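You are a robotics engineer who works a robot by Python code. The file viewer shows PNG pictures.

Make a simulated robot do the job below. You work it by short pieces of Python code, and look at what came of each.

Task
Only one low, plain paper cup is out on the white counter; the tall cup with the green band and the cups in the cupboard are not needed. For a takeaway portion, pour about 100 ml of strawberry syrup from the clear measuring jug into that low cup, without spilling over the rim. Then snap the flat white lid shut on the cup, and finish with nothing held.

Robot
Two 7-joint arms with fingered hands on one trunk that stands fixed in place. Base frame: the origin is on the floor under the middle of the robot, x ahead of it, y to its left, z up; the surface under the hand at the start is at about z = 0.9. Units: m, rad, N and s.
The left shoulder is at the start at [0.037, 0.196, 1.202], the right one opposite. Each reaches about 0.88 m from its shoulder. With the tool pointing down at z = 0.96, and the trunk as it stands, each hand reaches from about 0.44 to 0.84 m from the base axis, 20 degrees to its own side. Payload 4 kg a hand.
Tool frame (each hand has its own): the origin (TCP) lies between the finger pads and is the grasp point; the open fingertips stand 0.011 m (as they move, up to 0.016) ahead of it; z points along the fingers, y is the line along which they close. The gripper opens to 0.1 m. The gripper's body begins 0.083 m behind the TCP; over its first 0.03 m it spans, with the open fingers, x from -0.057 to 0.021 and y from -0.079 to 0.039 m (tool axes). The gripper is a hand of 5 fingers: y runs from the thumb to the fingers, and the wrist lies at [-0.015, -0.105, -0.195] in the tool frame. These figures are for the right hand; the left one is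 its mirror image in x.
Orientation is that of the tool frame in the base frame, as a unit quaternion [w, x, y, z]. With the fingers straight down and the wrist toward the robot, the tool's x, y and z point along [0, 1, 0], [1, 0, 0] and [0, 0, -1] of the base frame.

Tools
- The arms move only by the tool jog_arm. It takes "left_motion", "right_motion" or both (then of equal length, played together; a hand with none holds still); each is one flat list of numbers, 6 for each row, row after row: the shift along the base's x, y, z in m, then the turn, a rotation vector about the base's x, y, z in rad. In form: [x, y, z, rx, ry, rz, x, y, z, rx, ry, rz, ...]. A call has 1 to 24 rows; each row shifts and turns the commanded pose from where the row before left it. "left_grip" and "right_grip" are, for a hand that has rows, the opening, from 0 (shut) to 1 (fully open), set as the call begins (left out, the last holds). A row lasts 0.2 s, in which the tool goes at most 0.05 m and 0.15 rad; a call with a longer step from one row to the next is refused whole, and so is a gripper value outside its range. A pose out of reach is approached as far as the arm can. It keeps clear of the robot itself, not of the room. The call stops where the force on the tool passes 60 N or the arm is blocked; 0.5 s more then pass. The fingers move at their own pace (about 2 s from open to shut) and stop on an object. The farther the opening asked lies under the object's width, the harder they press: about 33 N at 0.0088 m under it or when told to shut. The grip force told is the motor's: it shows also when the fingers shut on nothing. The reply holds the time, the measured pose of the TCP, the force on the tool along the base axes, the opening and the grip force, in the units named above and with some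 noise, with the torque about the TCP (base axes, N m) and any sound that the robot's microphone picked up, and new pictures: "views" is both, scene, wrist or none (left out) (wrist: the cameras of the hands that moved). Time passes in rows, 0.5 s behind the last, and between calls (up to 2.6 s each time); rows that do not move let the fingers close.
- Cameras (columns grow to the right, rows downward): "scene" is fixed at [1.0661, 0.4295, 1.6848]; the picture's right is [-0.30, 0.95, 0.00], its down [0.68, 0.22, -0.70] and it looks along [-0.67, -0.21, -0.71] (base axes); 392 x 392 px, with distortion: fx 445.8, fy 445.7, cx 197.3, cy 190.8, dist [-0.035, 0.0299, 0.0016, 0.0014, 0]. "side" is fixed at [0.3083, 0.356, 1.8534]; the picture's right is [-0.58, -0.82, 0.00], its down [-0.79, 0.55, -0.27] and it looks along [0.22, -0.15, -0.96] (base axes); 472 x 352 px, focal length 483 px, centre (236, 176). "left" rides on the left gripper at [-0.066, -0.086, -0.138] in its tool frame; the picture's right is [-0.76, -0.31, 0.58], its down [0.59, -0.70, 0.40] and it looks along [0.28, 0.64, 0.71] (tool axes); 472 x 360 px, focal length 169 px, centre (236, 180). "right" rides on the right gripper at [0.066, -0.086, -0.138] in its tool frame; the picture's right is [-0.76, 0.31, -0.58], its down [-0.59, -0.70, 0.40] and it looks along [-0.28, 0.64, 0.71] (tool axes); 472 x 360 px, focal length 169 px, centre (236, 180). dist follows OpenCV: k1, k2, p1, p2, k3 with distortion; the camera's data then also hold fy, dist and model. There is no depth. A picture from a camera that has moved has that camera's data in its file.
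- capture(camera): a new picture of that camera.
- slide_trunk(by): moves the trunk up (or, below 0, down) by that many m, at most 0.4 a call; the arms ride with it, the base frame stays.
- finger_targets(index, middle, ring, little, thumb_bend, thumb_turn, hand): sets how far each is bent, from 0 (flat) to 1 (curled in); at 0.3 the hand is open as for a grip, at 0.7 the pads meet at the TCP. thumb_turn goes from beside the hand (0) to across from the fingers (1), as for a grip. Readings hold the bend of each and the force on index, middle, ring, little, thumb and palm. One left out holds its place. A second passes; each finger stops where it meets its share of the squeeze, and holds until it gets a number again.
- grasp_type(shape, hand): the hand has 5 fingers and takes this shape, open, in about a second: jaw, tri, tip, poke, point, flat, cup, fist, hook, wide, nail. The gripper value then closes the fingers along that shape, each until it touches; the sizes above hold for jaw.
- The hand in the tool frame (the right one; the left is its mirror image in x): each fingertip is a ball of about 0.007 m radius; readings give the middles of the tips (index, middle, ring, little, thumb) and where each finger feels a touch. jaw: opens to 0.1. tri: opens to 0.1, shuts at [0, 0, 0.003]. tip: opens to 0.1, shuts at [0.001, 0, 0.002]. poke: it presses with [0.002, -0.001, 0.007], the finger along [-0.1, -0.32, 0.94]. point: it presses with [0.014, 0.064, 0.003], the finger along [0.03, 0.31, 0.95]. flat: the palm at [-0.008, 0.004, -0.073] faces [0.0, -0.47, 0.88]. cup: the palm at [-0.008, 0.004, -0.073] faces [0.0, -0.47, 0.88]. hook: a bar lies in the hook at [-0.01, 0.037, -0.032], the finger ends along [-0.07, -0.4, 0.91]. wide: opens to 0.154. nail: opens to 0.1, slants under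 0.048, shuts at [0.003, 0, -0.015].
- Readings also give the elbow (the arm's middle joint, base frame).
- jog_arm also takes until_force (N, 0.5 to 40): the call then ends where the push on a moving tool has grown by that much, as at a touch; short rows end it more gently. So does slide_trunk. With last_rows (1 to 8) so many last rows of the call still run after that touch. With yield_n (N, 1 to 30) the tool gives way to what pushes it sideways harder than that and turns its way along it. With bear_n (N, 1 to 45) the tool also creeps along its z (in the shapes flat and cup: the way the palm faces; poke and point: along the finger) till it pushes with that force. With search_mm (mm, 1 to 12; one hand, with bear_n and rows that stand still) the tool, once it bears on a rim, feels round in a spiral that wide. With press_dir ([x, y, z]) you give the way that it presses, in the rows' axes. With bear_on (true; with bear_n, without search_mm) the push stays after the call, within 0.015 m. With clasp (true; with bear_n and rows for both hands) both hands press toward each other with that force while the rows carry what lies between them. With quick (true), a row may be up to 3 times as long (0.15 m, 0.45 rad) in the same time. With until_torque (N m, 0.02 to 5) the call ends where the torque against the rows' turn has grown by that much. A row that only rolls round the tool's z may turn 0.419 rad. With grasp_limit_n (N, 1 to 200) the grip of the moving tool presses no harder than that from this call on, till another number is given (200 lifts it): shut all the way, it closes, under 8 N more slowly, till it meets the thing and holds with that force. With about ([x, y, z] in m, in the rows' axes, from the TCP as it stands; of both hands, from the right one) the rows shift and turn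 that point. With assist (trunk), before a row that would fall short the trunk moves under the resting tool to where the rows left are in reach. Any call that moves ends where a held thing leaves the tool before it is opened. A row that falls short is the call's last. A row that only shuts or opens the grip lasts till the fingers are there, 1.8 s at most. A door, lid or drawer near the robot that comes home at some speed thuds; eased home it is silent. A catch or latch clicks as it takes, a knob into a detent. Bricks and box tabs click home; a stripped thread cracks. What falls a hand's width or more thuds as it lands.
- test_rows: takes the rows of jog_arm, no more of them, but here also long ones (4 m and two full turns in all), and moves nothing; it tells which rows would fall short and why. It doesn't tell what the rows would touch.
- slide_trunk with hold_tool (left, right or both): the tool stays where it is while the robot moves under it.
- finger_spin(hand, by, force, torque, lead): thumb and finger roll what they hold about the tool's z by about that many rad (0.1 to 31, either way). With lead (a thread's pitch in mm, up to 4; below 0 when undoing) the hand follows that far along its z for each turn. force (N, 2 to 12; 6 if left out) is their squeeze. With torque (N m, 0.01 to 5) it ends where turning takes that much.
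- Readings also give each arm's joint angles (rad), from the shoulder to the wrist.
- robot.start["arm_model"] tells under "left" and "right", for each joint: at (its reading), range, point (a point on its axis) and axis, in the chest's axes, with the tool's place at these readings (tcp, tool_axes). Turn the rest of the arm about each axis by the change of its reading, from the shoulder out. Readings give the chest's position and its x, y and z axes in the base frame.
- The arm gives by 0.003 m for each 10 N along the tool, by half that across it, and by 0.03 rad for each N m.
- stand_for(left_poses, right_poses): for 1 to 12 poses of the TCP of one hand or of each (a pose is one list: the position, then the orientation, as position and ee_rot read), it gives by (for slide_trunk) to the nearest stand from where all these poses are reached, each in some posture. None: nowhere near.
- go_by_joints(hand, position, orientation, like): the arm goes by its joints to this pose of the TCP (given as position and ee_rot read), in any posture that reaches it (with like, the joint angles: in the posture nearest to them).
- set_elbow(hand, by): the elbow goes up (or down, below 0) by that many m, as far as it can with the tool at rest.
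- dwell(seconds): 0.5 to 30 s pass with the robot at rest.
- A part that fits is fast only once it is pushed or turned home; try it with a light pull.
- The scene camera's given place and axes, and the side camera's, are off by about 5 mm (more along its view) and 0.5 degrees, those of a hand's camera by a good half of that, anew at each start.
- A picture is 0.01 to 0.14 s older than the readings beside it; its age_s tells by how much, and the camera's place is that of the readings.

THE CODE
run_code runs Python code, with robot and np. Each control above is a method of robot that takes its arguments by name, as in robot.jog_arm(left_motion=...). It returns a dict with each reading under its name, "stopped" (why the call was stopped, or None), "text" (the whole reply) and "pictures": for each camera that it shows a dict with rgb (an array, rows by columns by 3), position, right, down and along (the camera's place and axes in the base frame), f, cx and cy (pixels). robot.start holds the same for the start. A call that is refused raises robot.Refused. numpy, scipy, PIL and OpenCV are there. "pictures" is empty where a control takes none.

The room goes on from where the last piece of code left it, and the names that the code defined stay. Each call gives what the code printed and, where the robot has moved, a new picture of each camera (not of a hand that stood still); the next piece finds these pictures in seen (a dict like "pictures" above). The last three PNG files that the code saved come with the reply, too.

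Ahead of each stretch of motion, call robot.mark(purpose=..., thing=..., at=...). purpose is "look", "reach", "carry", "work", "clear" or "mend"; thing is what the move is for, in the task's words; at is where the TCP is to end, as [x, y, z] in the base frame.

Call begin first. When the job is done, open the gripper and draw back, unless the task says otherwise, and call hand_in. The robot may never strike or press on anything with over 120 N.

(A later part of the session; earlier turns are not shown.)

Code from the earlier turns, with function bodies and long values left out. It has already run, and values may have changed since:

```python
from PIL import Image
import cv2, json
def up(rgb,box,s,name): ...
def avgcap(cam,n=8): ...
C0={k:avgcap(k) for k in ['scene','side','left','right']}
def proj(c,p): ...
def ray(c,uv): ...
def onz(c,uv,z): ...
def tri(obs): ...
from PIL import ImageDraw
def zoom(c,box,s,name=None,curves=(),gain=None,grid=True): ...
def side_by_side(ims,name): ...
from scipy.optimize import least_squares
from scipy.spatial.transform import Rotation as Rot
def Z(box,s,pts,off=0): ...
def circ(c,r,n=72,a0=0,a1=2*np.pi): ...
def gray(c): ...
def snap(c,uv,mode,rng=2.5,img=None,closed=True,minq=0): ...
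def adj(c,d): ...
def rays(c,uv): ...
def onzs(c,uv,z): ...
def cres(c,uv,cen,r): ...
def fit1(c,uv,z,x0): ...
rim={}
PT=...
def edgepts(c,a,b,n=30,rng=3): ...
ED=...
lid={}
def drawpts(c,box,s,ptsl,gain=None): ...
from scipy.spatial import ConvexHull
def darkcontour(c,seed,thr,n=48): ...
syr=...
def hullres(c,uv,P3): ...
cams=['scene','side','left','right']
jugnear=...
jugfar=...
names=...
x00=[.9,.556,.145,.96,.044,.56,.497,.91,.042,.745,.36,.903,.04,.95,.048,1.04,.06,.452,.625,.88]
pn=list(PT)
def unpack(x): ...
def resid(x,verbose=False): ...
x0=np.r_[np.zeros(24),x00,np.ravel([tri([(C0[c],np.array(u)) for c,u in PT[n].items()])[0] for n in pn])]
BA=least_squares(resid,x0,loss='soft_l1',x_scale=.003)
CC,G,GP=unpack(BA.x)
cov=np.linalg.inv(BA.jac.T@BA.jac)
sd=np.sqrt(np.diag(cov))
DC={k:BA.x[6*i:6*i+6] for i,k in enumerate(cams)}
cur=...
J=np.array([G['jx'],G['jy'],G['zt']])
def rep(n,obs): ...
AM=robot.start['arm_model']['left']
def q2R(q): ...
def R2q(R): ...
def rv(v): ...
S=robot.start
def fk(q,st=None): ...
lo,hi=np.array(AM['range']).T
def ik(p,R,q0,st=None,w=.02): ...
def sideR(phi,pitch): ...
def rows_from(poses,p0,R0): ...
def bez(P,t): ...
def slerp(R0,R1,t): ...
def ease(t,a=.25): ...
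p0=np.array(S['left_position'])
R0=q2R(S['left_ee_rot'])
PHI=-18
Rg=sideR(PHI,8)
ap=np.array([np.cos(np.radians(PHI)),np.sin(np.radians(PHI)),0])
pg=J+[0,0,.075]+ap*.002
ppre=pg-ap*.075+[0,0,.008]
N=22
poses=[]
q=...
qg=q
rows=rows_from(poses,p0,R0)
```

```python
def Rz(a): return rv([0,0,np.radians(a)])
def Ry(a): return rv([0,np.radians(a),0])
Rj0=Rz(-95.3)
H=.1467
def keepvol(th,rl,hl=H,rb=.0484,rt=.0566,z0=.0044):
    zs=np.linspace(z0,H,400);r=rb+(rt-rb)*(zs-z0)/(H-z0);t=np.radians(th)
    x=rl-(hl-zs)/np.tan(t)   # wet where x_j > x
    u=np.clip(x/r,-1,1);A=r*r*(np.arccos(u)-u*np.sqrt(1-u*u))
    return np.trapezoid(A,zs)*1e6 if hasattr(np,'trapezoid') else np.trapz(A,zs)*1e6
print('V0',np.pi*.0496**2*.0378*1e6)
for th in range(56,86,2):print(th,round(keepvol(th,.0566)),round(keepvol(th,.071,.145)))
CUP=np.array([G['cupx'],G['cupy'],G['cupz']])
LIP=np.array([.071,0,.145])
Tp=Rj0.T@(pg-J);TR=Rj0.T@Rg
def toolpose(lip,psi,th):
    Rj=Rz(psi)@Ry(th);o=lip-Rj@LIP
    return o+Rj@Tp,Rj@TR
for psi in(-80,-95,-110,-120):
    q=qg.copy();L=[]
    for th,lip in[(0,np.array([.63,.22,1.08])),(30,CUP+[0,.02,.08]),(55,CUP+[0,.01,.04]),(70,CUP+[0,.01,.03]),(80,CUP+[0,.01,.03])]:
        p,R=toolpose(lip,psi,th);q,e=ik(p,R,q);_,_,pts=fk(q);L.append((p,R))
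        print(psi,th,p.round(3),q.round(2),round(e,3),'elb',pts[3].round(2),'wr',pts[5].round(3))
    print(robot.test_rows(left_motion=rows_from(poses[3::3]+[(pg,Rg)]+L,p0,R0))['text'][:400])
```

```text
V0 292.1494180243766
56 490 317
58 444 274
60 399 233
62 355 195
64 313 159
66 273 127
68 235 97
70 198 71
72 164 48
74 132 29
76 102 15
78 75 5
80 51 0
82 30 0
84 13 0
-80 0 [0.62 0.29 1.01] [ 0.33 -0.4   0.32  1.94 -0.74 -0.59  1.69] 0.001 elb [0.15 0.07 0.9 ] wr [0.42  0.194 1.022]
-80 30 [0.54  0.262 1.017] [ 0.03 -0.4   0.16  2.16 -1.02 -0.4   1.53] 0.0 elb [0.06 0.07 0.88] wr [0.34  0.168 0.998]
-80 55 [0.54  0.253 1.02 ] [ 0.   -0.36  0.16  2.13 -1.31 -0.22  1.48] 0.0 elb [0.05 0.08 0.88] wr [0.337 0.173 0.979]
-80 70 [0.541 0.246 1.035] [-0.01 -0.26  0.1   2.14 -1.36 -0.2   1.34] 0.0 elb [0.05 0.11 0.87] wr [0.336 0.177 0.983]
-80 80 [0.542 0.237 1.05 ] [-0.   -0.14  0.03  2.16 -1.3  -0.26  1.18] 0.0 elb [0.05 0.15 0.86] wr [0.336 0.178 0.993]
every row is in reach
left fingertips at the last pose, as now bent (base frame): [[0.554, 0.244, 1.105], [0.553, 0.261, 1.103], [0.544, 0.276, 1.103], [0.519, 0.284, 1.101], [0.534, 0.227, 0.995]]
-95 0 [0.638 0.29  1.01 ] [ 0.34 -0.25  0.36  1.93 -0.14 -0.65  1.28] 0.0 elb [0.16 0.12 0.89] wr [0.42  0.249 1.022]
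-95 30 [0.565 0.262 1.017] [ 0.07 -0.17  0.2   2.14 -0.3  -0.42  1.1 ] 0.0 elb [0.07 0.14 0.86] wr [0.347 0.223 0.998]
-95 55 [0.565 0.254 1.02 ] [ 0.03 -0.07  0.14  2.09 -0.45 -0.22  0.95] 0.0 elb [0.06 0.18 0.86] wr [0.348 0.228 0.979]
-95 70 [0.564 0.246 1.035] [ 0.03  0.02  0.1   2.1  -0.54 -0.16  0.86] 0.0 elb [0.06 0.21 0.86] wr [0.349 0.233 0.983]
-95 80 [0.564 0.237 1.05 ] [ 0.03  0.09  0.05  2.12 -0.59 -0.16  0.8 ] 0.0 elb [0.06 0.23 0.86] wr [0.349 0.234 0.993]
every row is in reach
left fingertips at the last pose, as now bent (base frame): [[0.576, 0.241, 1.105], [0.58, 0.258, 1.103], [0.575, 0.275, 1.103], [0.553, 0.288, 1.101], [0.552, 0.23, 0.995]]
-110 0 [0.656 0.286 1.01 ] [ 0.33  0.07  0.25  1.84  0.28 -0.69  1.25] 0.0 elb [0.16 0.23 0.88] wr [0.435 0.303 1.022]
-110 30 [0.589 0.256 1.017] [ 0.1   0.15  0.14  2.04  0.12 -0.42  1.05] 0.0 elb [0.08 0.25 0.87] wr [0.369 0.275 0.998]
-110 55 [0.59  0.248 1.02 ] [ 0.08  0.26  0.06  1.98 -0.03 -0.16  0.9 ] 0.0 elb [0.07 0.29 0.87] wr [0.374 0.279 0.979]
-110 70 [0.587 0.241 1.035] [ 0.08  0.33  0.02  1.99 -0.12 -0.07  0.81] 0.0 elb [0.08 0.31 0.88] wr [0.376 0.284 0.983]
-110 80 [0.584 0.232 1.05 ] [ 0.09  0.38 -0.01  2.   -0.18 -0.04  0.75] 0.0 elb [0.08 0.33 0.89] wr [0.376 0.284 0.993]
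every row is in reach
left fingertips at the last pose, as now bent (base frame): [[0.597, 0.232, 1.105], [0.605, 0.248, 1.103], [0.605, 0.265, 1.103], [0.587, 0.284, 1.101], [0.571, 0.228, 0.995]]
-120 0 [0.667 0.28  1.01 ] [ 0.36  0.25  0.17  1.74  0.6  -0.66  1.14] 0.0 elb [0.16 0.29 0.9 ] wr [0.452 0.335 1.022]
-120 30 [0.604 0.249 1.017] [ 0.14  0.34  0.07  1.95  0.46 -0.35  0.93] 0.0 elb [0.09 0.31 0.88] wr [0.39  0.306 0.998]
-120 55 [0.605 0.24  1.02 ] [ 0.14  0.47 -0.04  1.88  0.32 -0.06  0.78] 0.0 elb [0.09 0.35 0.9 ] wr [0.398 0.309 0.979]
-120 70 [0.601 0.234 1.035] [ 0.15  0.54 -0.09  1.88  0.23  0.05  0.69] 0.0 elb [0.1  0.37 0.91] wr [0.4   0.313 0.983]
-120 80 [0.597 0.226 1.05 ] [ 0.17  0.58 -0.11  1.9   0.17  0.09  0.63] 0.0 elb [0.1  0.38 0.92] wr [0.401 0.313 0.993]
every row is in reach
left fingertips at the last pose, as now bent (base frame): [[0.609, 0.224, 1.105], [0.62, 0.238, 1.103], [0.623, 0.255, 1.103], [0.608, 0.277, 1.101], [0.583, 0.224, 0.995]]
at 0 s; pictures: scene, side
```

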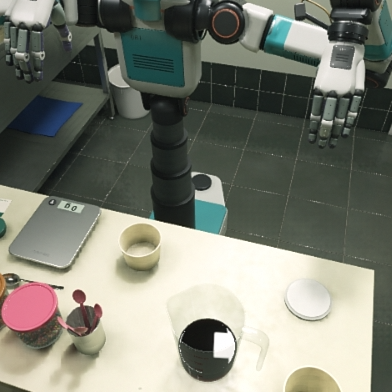

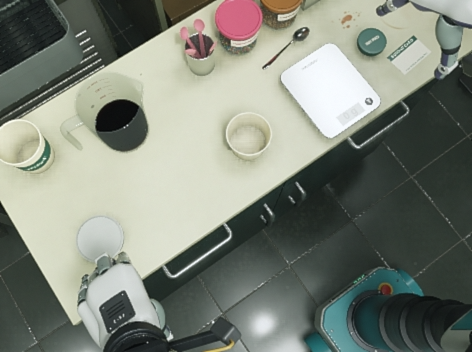

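```python
def show(r,keys=('position','ee_rot','ft_force','moment','grip_width','grip_force','bend','finger forces','fingertips','joint angles','elbow')):
    print('t',r['t'],'stopped',r['stopped'])
    for k in keys:print(' ',k,r.get('left_'+k))
    extra=[l for l in r['text'].split('\n') if not l.startswith(('left_','right_','t:','chest axes'))]
    print(' ',extra)
N=19;poses=[]
for i in range(1,N+1):
    s=ease(i/N,.2)
    poses.append((bez([p0,p0+[.10,0,-.02],ppre-ap*.08+[0,0,.03],ppre],s),slerp(R0,Rg,min(1,s*1.03))))
robot.mark(purpose='reach',thing='clear measuring jug',at=[float(v) for v in pg])
r=robot.grasp_type(shape='wide',hand='left');show(r)
cmd=[p0,R0]
def go(poses,**kw):
    global cmd
    r=robot.jog_arm(left_motion=rows_from(poses,*cmd),**kw);cmd=[poses[-1][0].copy(),poses[-1][1].copy()];return r
r=go(poses,left_grip=.84);show(r)
```

```text
t 0.9 stopped None
  position [0.3861, 0.4435, 1.1995]
  ee_rot [0.0, 0.707, 0.707, 0.0]
  ft_force [-0.1, 0.2, 0.3]
  moment [0.0, 0.0, -0.02]
  grip_width 0.1523
  grip_force 0.0
  bend [0.12, 0.15, 0.13, 0.01, 0.0, 1.0]
  finger forces [0.0, 0.0, 0.0, 0.1, 0.0, 0.0]
  fingertips [[-0.0056, 0.08, -0.0189], [0.011, 0.0826, -0.0153], [0.0276, 0.0814, -0.0165], [0.0456, 0.0729, -0.0374], [-0.0001, -0.0857, -0.0127]]
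  joint angles [0.351, 1.386, 0.511, 2.004, 1.475, -1.78, 0.346]
  elbow [0.0792, 0.5385, 1.161]
  ['trunk travel left (down, up): [-0.4, 0.347]', 'chest position: [0.0179, 0.0013, 1.2032]']
t 5.9 stopped None
  position [0.6562, 0.3621, 0.9864]
  ee_rot [0.647, 0.116, 0.746, -0.104]
  ft_force [0.0, 0.5, -0.1]
  moment [0.0, -0.01, 0.03]
  grip_width 0.1291
  grip_force 0.1
  bend [0.22, 0.21, 0.2, 0.11, 0.0, 1.0]
  finger forces [0.0, 0.1, 0.0, 0.0, 0.1, 0.1]
  fingertips [[-0.0065, 0.0703, -0.0088], [0.0111, 0.0721, -0.0053], [0.0271, 0.0723, -0.0091], [0.0442, 0.0672, -0.0313], [0.0004, -0.0731, -0.0039]]
  joint angles [0.319, 0.119, 0.265, 1.763, -0.08, -0.593, 1.606]
  elbow [0.1524, 0.2467, 0.8806]
  ["left joints allow a turn about the tool's z of: [5.585, -2.793]", 'trunk travel left (down, up): [-0.4, 0.347]', 'chest position: [0.018, 0.0011, 1.2029]']
at 6 s; pictures: scene, left, side
```

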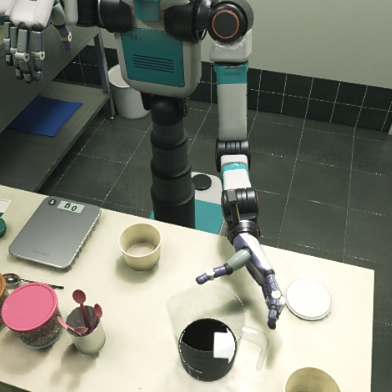

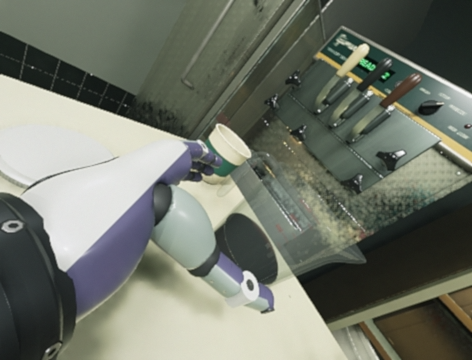

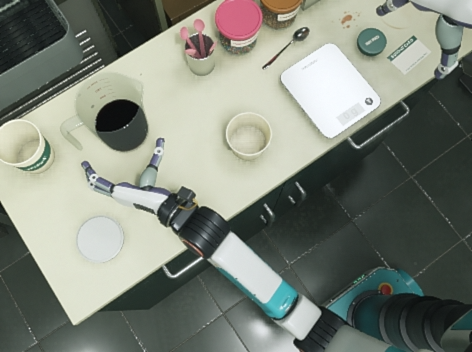

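```python
def cap(cam,n=6):
    c=avgcap(cam,n)
    if cam!='scene': c['cx']-=.5;c['cy']-=.5
    if cam in('scene','side','right'): c=adj(c,DC[cam])
    return c
C1={k:cap(k) for k in['scene','side','left']}
def tcp(r): return np.array(r['left_position']),q2R(r['left_ee_rot'])
P,R=tcp(r);tips=P+np.array(r['left_fingertips'])@R.T;print(tips.round(4))
def rj(h): return .0503+(.058-.0503)*h/H
def handle(Jo=J,Rj=Rj0):
    pts=[[-.0946+dx,dy,h] for dx in(-.0055,.0055) for dy in(-.009,.009) for h in np.linspace(.028,.13,12)]
    return Jo+np.array(pts)@Rj.T
jugc=[circ(J+[0,0,h],rj(h)) for h in(0,.075,H)]+[handle()]
zoom(C1['scene'],(150,140,340,392),4,'a.png',curves=jugc+[tips])
zoom(C1['side'],(50,60,270,290),5,'b.png',curves=jugc+[tips])
zoom(C1['left'],(140,110,390,330),5,'c.png',curves=jugc+[tips])
print(fk(r['left_joint angles'],r)[2].round(3))
```

```text
[[0.6704 0.4314 0.9937]
 [0.6719 0.4327 0.9758]
 [0.6662 0.4347 0.9605]
 [0.6414 0.4373 0.9467]
 [0.63   0.2938 0.9869]]
[[0.038 0.126 1.202]
 [0.038 0.197 1.202]
 [0.064 0.209 1.103]
 [0.154 0.246 0.881]
 [0.254 0.274 0.901]
 [0.439 0.325 0.999]
 [0.49  0.343 0.993]]
at 6 s; pictures: a.png, b.png, c.png
```

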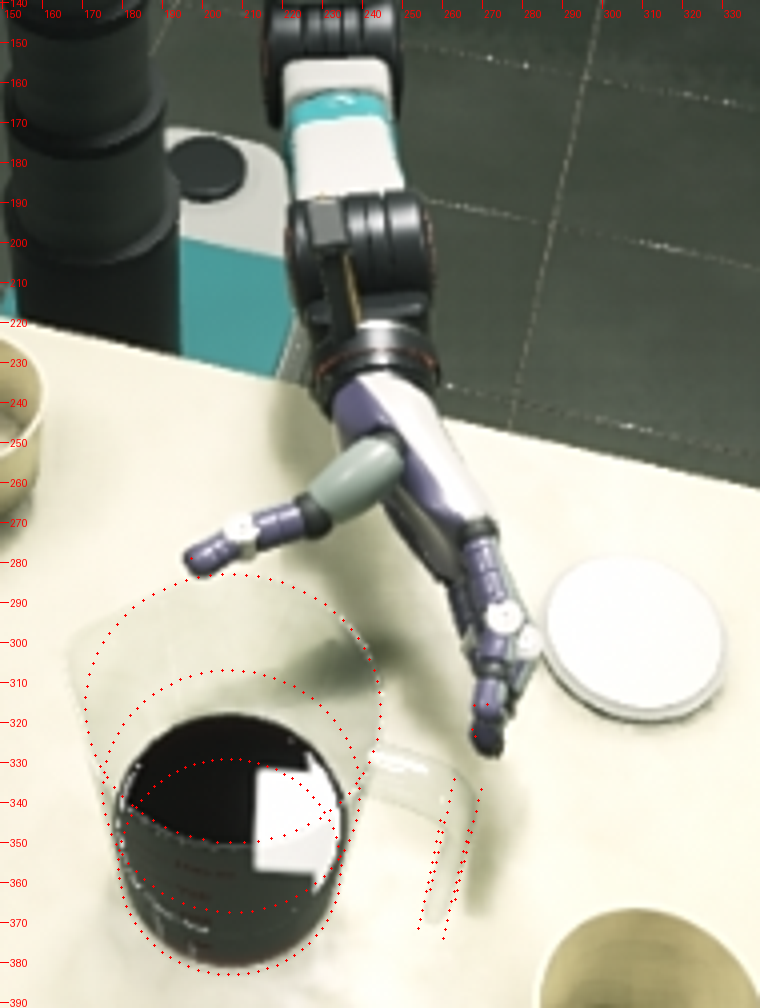

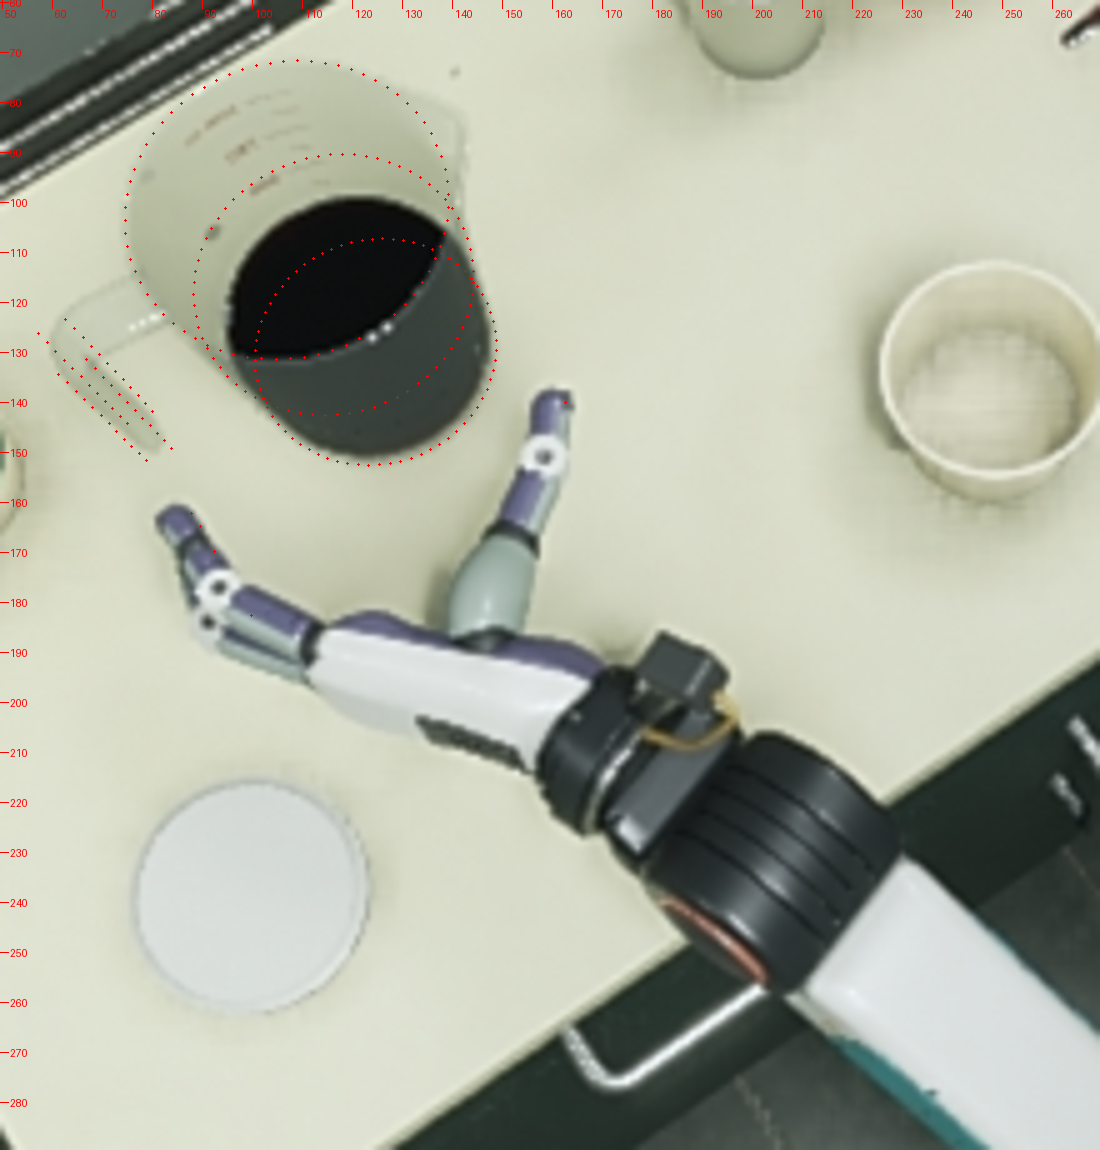

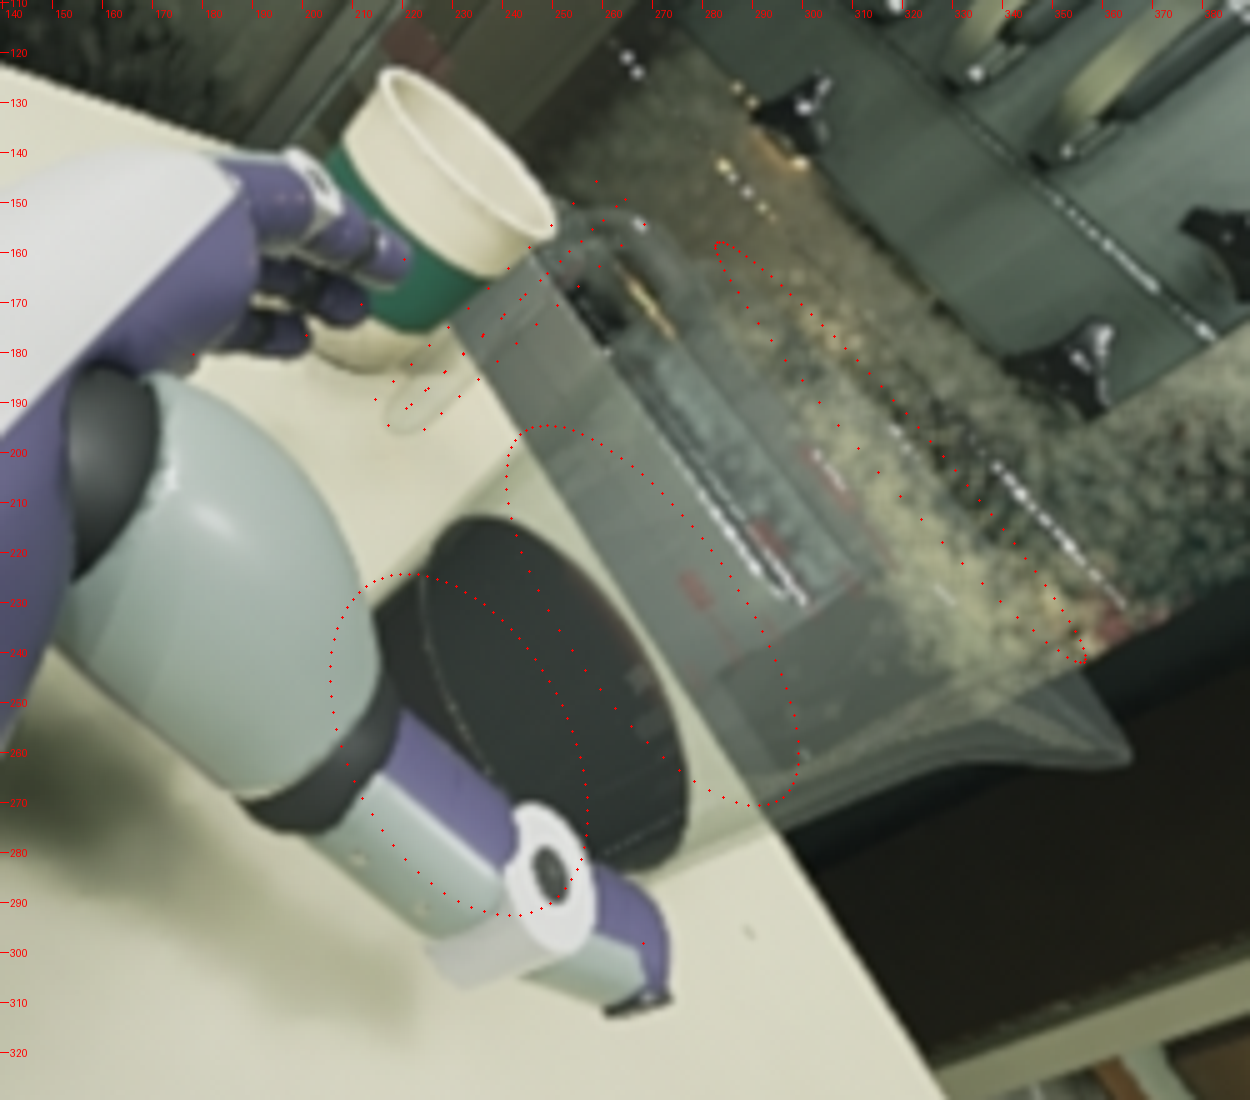

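```python
def ontool(c,uv,x,P,R):
    d=rays(c,uv);n=R[:,0];t=((P+x*n-c['position'])@n)/(d@n);w=c['position']+d*t[:,None];return ((w-P)@R)[:,1:]
th_in=ontool(C1['side'],Z((50,60),5,[(545,390),(531,405),(520,455),(500,505),(475,545),(455,575),(450,610),(458,632)]),0,P,R)
th_out=ontool(C1['side'],Z((50,60),5,[(572,405),(568,458),(545,510),(538,548),(533,600),(525,632)]),0,P,R)
palm=ontool(C1['side'],Z((50,60),5,[(440,630),(400,618),(370,610),(340,620),(320,625)]),-.008,P,R)
f_in=ontool(C1['side'],Z((50,60),5,[(300,612),(240,585),(215,548),(192,515),(172,505)]),-.006,P,R)
f_out=ontool(C1['side'],Z((50,60),5,[(155,520),(178,560),(195,625),(215,655),(300,690)]),.008,P,R)
for n,a in[('thin',th_in),('thout',th_out),('palm',palm),('fin',f_in),('fout',f_out)]:
    print(n,(a*1000).round().astype(int).tolist(),'dist',(np.linalg.norm(a,axis=1)*1000).round())
im=Image.new('RGB',(1000,900),'white');d=ImageDraw.Draw(im)
def X(p):return (500-p[0]*4000,300-p[1]*4000)
for a in(th_in,th_out,palm,f_in,f_out):d.line([X(p) for p in a],fill='black',width=2)
d.line([X(p) for p in circ([0,0,0],.0542)[:,:2]],fill='red')
hh=((handle()-pg)@Rg)[:,1:]
for p in hh[[5,17,29,41]]:d.ellipse([X(p)[0]-3,X(p)[1]-3,X(p)[0]+3,X(p)[1]+3],fill='blue')
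im.save('a.png');print(hh[[5,17,29,41]].round(4))
print(tri([(C1['left'],Z((140,110),5,[(1130,760)])[0]),(CC['side'],np.array((141.7,82))),(CC['scene'],np.array((166,302)))]))
```

```text
thin [[-67, 4], [-60, -1], [-52, -20], [-40, -38], [-27, -51], [-17, -60], [-13, -73], [-14, -83]] dist [67. 60. 55. 55. 58. 63. 74. 84.]
thout [[-75, -6], [-69, -27], [-55, -45], [-49, -59], [-43, -79], [-37, -90]] dist [76. 74. 71. 77. 90. 98.]
palm [[-9, -84], [4, -75], [14, -68], [25, -69], [33, -68]] dist [84. 75. 70. 73. 76.]
fin [[39, -60], [58, -43], [64, -25], [70, -9], [77, -3]] dist [72. 72. 69. 71. 77.]
fout [[87, 1], [82, -18], [80, -46], [75, -60], [48, -83]] dist [87. 84. 93. 97. 96.]
[[ 0.0957 -0.0324]
 [ 0.0996 -0.015 ]
 [ 0.0849 -0.03  ]
 [ 0.0889 -0.0126]]
(array([0.7226069 , 0.26690075, 1.04343032]), [array([-1.31, -3.55]), array([1.33, 0.63]), array([-1.01,  0.44])])
at 6 s; pictures: a.png
```

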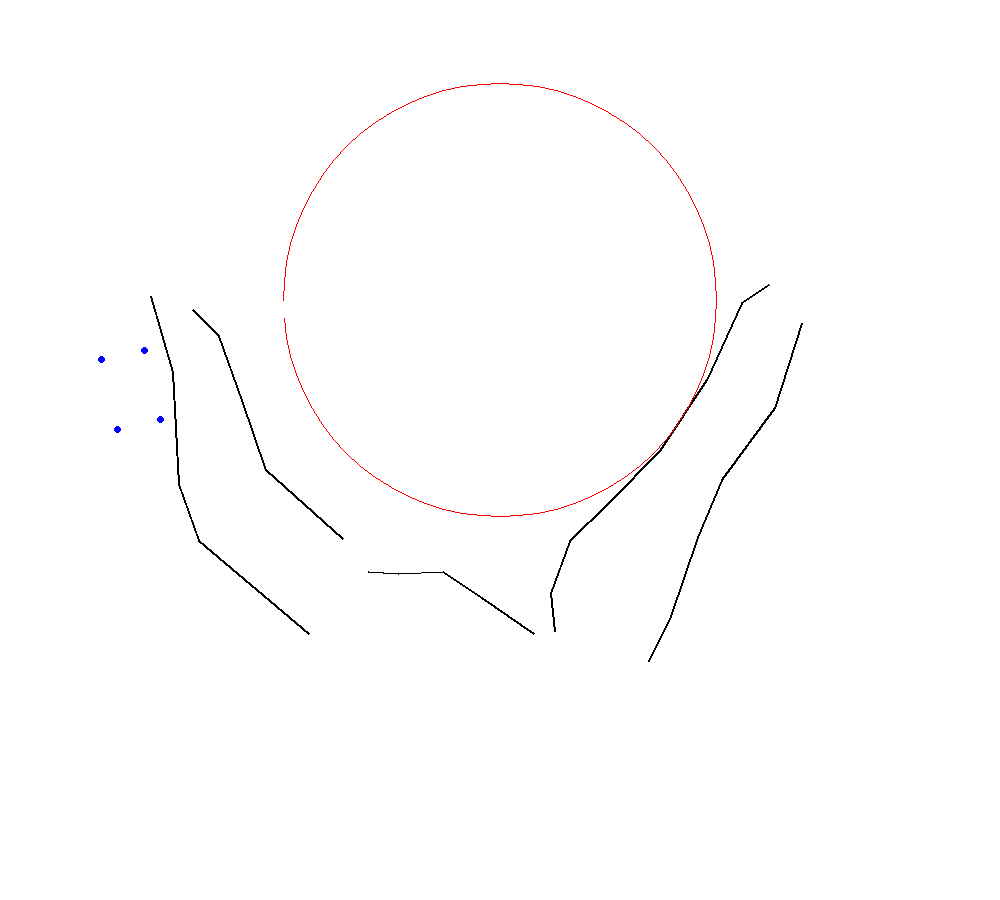

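```python
PHI=-14;Rg=sideR(PHI,8);ap=np.array([np.cos(np.radians(PHI)),np.sin(np.radians(PHI)),0])
pg=J+[0,0,.074]+ap*.005-Rg[:,1]*.006
print(pg)
pa,Ra=cmd;N=7;poses=[]
for i in range(1,N+1):
    s=ease(i/N,.3)
    poses.append((bez([pa,pg-ap*.05+[0,0,.002],pg],s),slerp(Ra,Rg,min(1,s*1.6))))
for p,R in poses: print(((J+[0,0,.074]-p)@R).round(4))
robot.mark(purpose='reach',thing='clear measuring jug',at=[float(v) for v in pg])
r=go(poses,left_grip=.88);show(r)
C2={k:cap(k,4) for k in['scene','side','left']}
side_by_side([zoom(C2['scene'],(150,220,300,392),5,curves=jugc),zoom(C2['side'],(50,60,220,240),5,curves=jugc)],'a.png')
```

```text
[0.73013838 0.33287951 0.97557825]
[-0.0015  0.0005  0.0707]
[-0.0021  0.0017  0.0615]
[-0.0024  0.0032  0.0472]
[-0.002   0.0043  0.0313]
[-0.0009  0.0056  0.0136]
[ 0.0002  0.006  -0.0002]
[ 0.0007  0.006  -0.005 ]
t 7.7 stopped None
  position [0.7285, 0.333, 0.9753]
  ee_rot [0.652, 0.093, 0.749, -0.081]
  ft_force [-1.0, -1.6, 0.4]
  moment [0.04, 0.03, -0.01]
  grip_width 0.1352
  grip_force 0.0
  bend [0.19, 0.19, 0.18, 0.07, 0.0, 1.0]
  finger forces [0.0, 0.0, 0.1, 0.0, 1.0, 0.0]
  fingertips [[-0.0063, 0.0732, -0.0129], [0.0109, 0.0752, -0.0079], [0.0286, 0.0745, -0.0108], [0.0444, 0.0687, -0.0335], [0.0001, -0.0768, -0.0077]]
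  joint angles [0.492, 0.145, 0.073, 1.484, -0.508, -0.557, 2.063]
  elbow [0.2069, 0.2483, 0.9094]
  ["left joints allow a turn about the tool's z of: [5.411, -3.665]", 'trunk travel left (down, up): [-0.4, 0.347]', 'chest position: [0.018, 0.0011, 1.2031]']
at 8 s; pictures: scene, left, side, a.png
```

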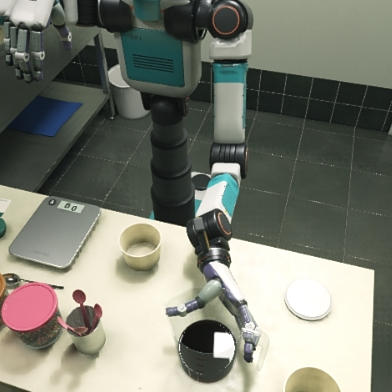

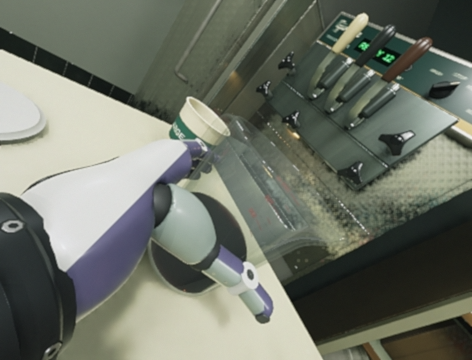

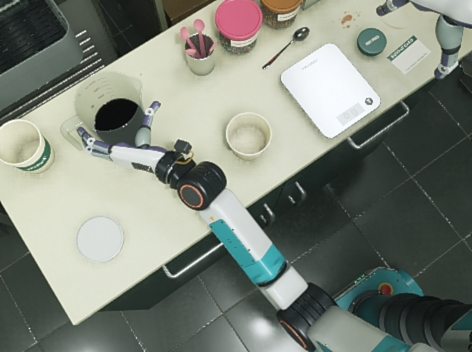

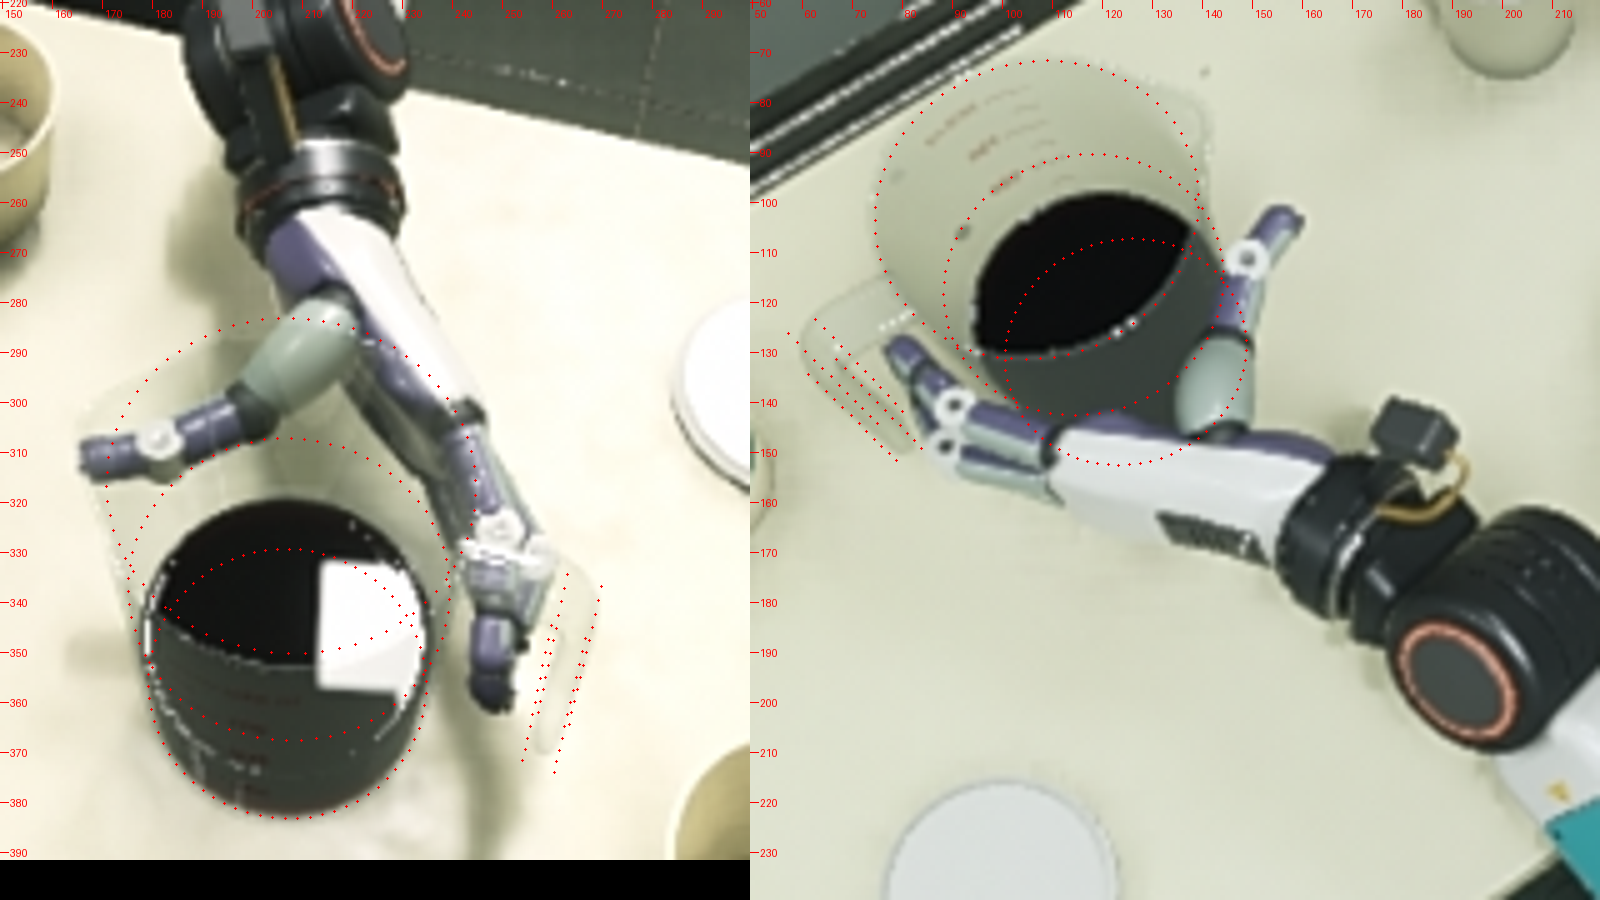

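```python
print(r['text'])
P,R=tcp(r)
side_by_side([zoom(C0['left'],(140,170,290,335),4),zoom(C1['left'],(140,170,290,335),4),zoom(C2['left'],(140,170,290,335),4)],'b.png')
ti=ontool(C2['side'],Z((50,60),5,[(1278,205),(1265,218),(1235,250),(1222,290),(1210,330),(1185,365),(1175,400),(1190,432)],750),0,P,R)
print((ti*1000).round(),(np.linalg.norm(ti-[.006,-.002],axis=1)*1000).round())
```

```text
t: 7.7
left_position: [0.7285, 0.333, 0.9753]
left_ee_rot: [0.652, 0.093, 0.749, -0.081]
left_ft_force: [-1.0, -1.6, 0.4]
left_moment: [0.04, 0.03, -0.01]
left_grip_width: 0.1352
left_grip_force: 0.0
left_shape: wide
left_bend: [0.19, 0.19, 0.18, 0.07, 0.0, 1.0]
left_finger forces: [0.0, 0.0, 0.1, 0.0, 1.0, 0.0]
left_fingertips: [[-0.0063, 0.0732, -0.0129], [0.0109, 0.0752, -0.0079], [0.0286, 0.0745, -0.0108], [0.0444, 0.0687, -0.0335], [0.0001, -0.0768, -0.0077]]
left_touch: [-, -, -, -, [0.0016, -0.0435, -0.0306]]
left_joint angles: [0.492, 0.145, 0.073, 1.484, -0.508, -0.557, 2.063]
left_elbow: [0.2069, 0.2483, 0.9094]
right_position: [0.4502, -0.0339, 1.2802]
right_ee_rot: [0.001, 0.707, 0.707, 0.0]
right_ft_force: [0.1, -1.2, -0.1]
right_moment: [0.0, 0.0, -0.01]
right_grip_width: 0.0999
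right_grip_force: 0.0
right_shape: jaw
right_bend: [0.3, 0.3, 0.3, 0.3, 0.3, 0.98]
right_finger forces: [0.0, 0.0, 0.0, 0.1, 0.1, 0.1]
right_fingertips: [[0.0061, 0.0553, 0.0005], [-0.0117, 0.0579, 0.0039], [-0.028, 0.0562, -0.0002], [-0.0433, 0.053, -0.0212], [0.0, -0.0576, 0.003]]
right_joint angles: [1.927, 0.449, -1.042, 1.887, 1.367, -2.011, 1.309]
right_elbow: [0.336, -0.321, 1.3101]
left joints allow a turn about the tool's z of: [5.411, -3.665]
trunk travel left (down, up): [-0.4, 0.347]
chest position: [0.018, 0.0011, 1.2031]
chest axes: [[0.9983, 0.0001, -0.0584], [-0.0001, 1.0, 0.0], [0.0584, 0.0, 0.9983]]
[[-75.   2.]
 [-68.  -2.]
 [-53. -11.]
 [-43. -27.]
 [-34. -42.]
 [-20. -53.]
 [-13. -66.]
 [-14. -81.]] [81. 74. 60. 55. 56. 57. 66. 81.]
at 8 s; pictures: b.png
```

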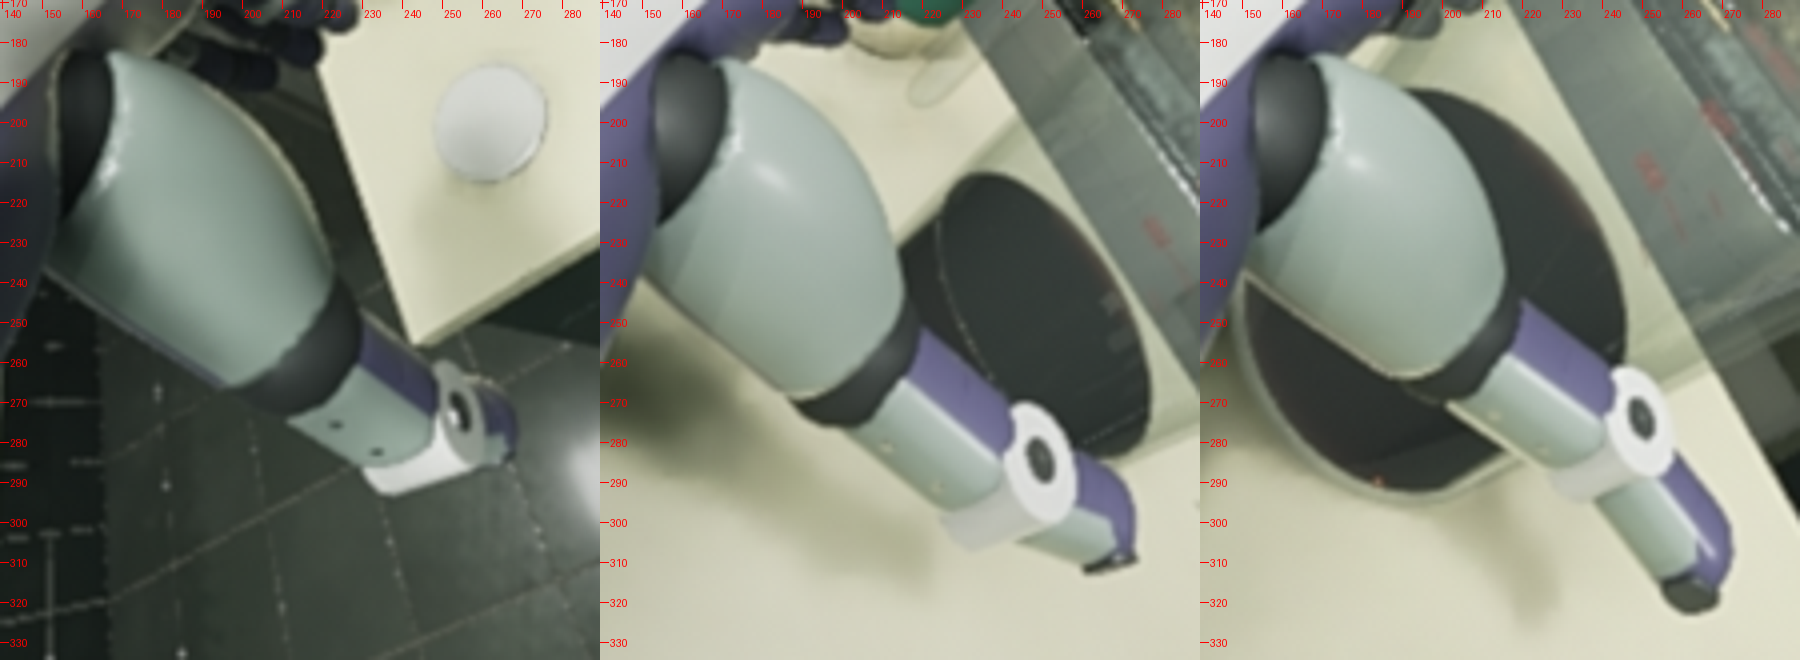

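```python
def show(r,keys=('position','ee_rot','ft_force','moment','grip_width','grip_force','bend','finger forces','fingertips','touch','joint angles','elbow')):
    print('t',r['t'],'stopped',r['stopped'])
    for k in keys:print(' ',k,r.get('left_'+k))
    extra=[l for l in r['text'].split('\n') if not l.startswith(('left_','right_','t:','chest axes','left joints','trunk travel')) or 'mean' in l and l.startswith('left')]
    print(' ',extra)
r=robot.jog_arm(left_motion=[0]*6*3,left_grip=0.0);show(r)
C3={k:cap(k,4) for k in['scene','side','left']}
side_by_side([zoom(C3['scene'],(150,220,300,392),5,curves=jugc),zoom(C3['side'],(50,60,220,240),5,curves=jugc)],'a.png')
```

```text
t 9.2 stopped None
  position [0.7281, 0.3334, 0.9755]
  ee_rot [0.652, 0.093, 0.749, -0.08]
  ft_force [-0.3, 1.0, 0.8]
  moment [0.05, -0.02, 0.05]
  grip_width 0.1241
  grip_force 32.8
  bend [0.25, 0.28, 0.27, 0.29, 0.0, 1.0]
  finger forces [2.2, 2.7, 1.2, 0.0, 4.6, 0.0]
  fingertips [[-0.0057, 0.0651, -0.0054], [0.0112, 0.0625, 0.0018], [0.0273, 0.0623, -0.0011], [0.045, 0.0556, -0.0219], [-0.0011, -0.0709, -0.0031]]
  touch [[-0.0074, 0.0543, -0.0177], [0.0112, 0.0565, -0.003], [0.0268, 0.0514, -0.0153], None, [0.0009, -0.0444, -0.0274]]
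  joint angles [0.49, 0.145, 0.073, 1.484, -0.51, -0.557, 2.061]
  elbow [0.2069, 0.2483, 0.9094]
  ['left_mean force: [-0.9, 0.1, -0.08]', 'chest position: [0.0178, 0.0012, 1.2031]']
at 9 s; pictures: scene, left, side, a.png
```

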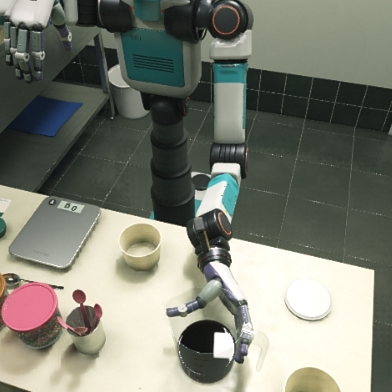

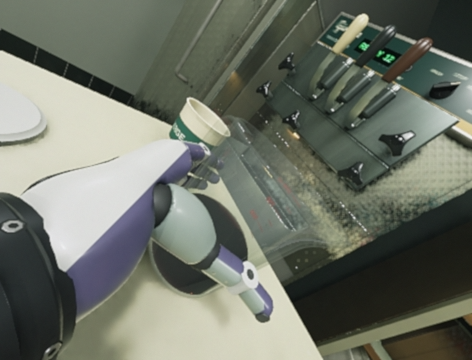

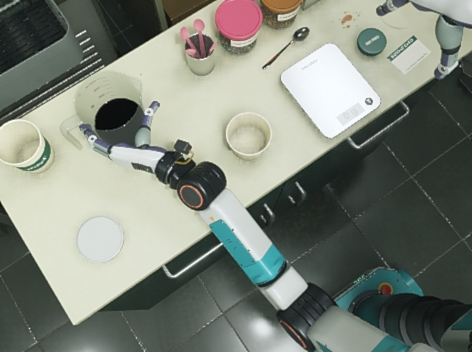

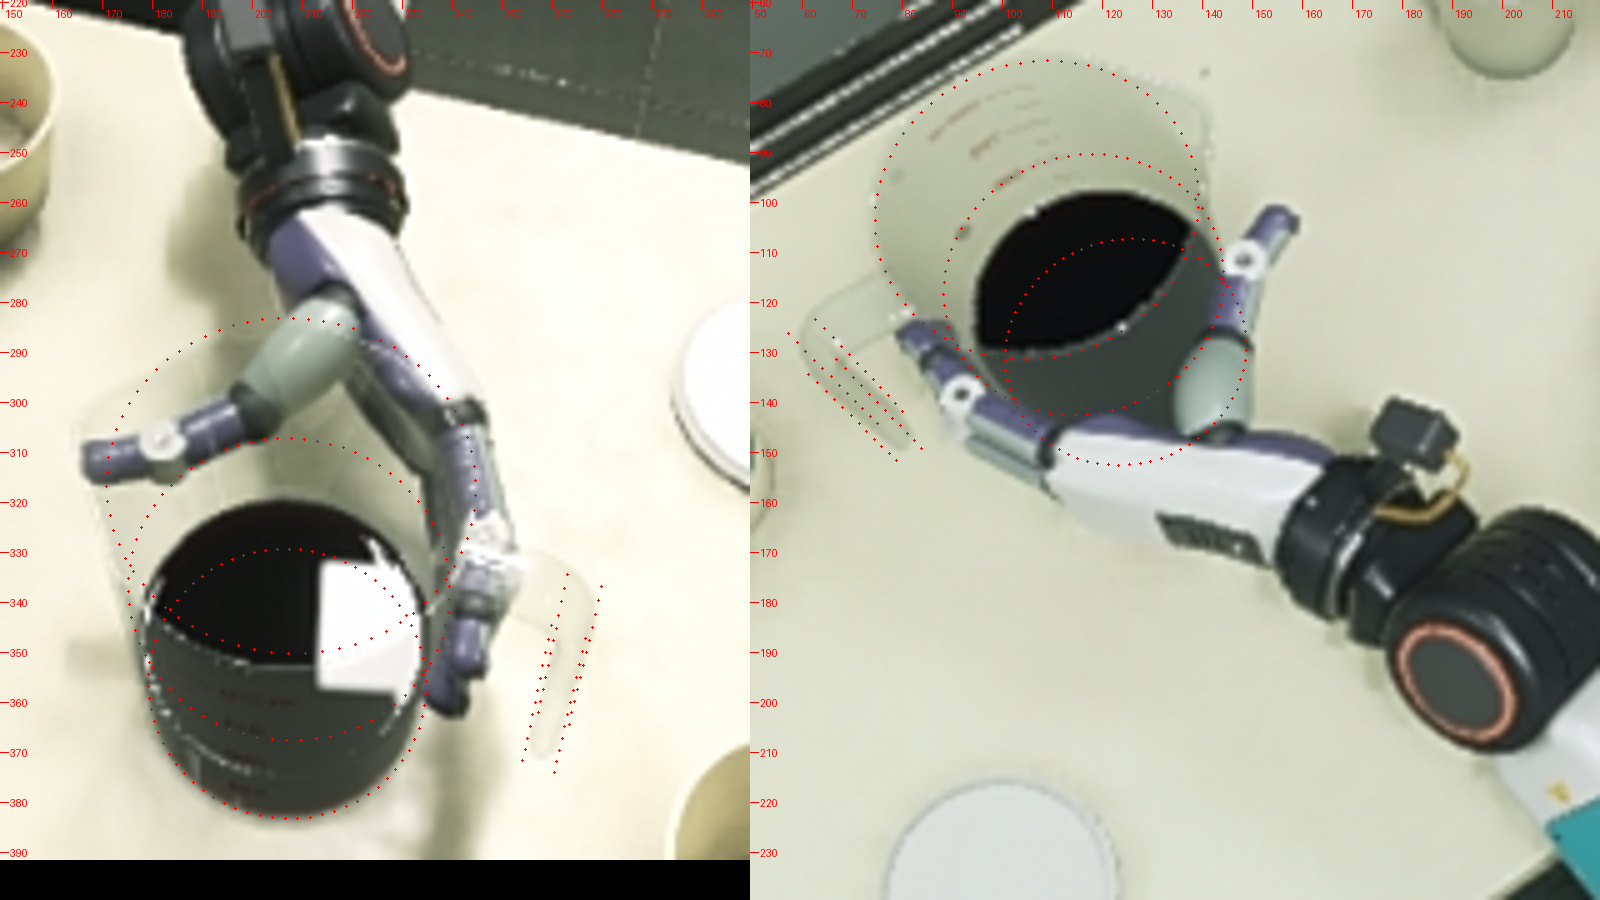

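```python
r=robot.capture(camera='left');print(r['text'])
```

```text
taken
at 9 s; pictures: none, as the robot has not moved
```

```python
r=robot.dwell(seconds=.5);show(r)
```

```text
t 9.7 stopped None
  position [0.7286, 0.3335, 0.9772]
  ee_rot [0.652, 0.094, 0.748, -0.079]
  ft_force [-0.2, 0.2, 0.2]
  moment [0.13, -0.17, 0.01]
  grip_width 0.1072
  grip_force 32.6
  bend [0.3, 0.31, 0.31, 0.32, 0.01, 0.98]
  finger forces [15.8, 10.9, 2.6, 0.0, 25.7, 0.0]
  fingertips [[-0.006, 0.058, -0.0038], [0.0112, 0.0568, 0.0028], [0.0286, 0.0578, -0.0005], [0.0436, 0.0529, -0.0204], [0.0003, -0.065, 0.001]]
  touch [[-0.0069, 0.0543, -0.0097], [0.0116, 0.0514, 0.0005], [0.0273, 0.0516, -0.0049], None, [-0.001, -0.0611, 0.0019]]
  joint angles [0.492, 0.143, 0.075, 1.48, -0.517, -0.55, 2.065]
  elbow [0.2069, 0.2483, 0.9094]
  ['left_mean force: [-0.6, 0.98, 0.07]', 'chest position: [0.0181, 0.0014, 1.2031]']
at 10 s; pictures: scene, left, side
```

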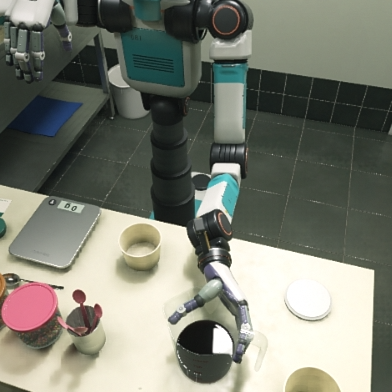

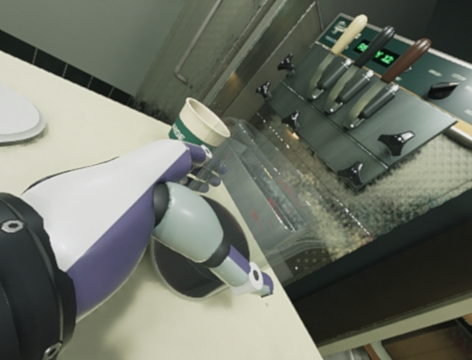

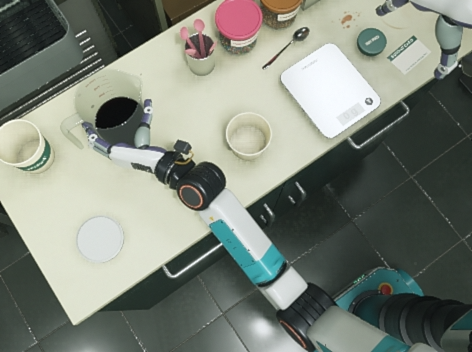

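```python
C4={k:cap(k,5) for k in['scene','side','left','right']};r4=r
PSI=-110
robot.mark(purpose='carry',thing='clear measuring jug',at=[float(v) for v in pg+[-.004,-.004,.04]])
pa,Ra=cmd
poses=[(pa+np.array([-.004*s*s,-.004*s*s,.04*s]),Ra) for s in[ease(i/6,.4) for i in range(1,7)]]
poses+=[poses[-1]]*3
r=go(poses);show(r);r5=r
C5={k:cap(k,5) for k in['scene','side','left','right']}
def jugmodel(Jo,Rj,n=60):
    L=[circ([0,0,0],rj(0),n),circ([0,0,H],rj(H),n),np.array([[.071,0,.145]])]
    L.append(np.array([[-.0946+dx,0,h] for dx in(0,) for h in np.linspace(.03,.13,12)]))
    return [Jo+l@Rj.T for l in L]
d=np.array(r5['left_position'])-r4['left_position']
side_by_side([zoom(C4['scene'],(150,260,290,392),6,curves=jugmodel(J,Rj0),gain=(100,255)),zoom(C4['side'],(45,55,175,175),6,curves=jugmodel(J,Rj0),gain=(60,240))],'a.png')
side_by_side([zoom(C5['scene'],(150,250,290,382),6,curves=jugmodel(J+d,Rj0),gain=(100,255)),zoom(C5['side'],(45,50,175,170),6,curves=jugmodel(J+d,Rj0),gain=(60,240))],'b.png')
side_by_side([zoom(C4['left'],(130,80,420,340),3,curves=jugmodel(J,Rj0)),zoom(C5['left'],(130,80,420,340),3,curves=jugmodel(J+d,Rj0))],'c.png')
```

```text
t 11.8 stopped None
  position [0.7255, 0.3311, 1.0159]
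  ee_rot [0.651, 0.092, 0.749, -0.081]
  ft_force [-0.6, 0.0, -5.3]
  moment [-0.02, 0.01, 0.0]
  grip_width 0.1015
  grip_force 32.8
  bend [0.29, 0.31, 0.32, 0.34, 0.24, 0.98]
  finger forces [17.8, 13.7, 8.8, 0.0, 35.9, 0.0]
  fingertips [[-0.0057, 0.0591, -0.0018], [0.0118, 0.0563, 0.0026], [0.028, 0.0547, 0.0005], [0.0435, 0.0514, -0.0193], [-0.0004, -0.0644, 0.0023]]
  touch [[-0.0065, 0.0531, -0.0082], [0.0113, 0.0518, 0.0018], [0.0275, 0.0495, -0.0048], None, [0.0001, -0.0608, 0.0027]]
  joint angles [0.517, 0.209, 0.005, 1.571, -0.445, -0.691, 2.065]
  elbow [0.2152, 0.2694, 0.9141]
  ['left_mean force: [-0.13, -0.08, -5.64]', 'chest position: [0.0178, 0.0006, 1.2031]']
at 12 s; pictures: scene, left, side, a.png, b.png, c.png
```

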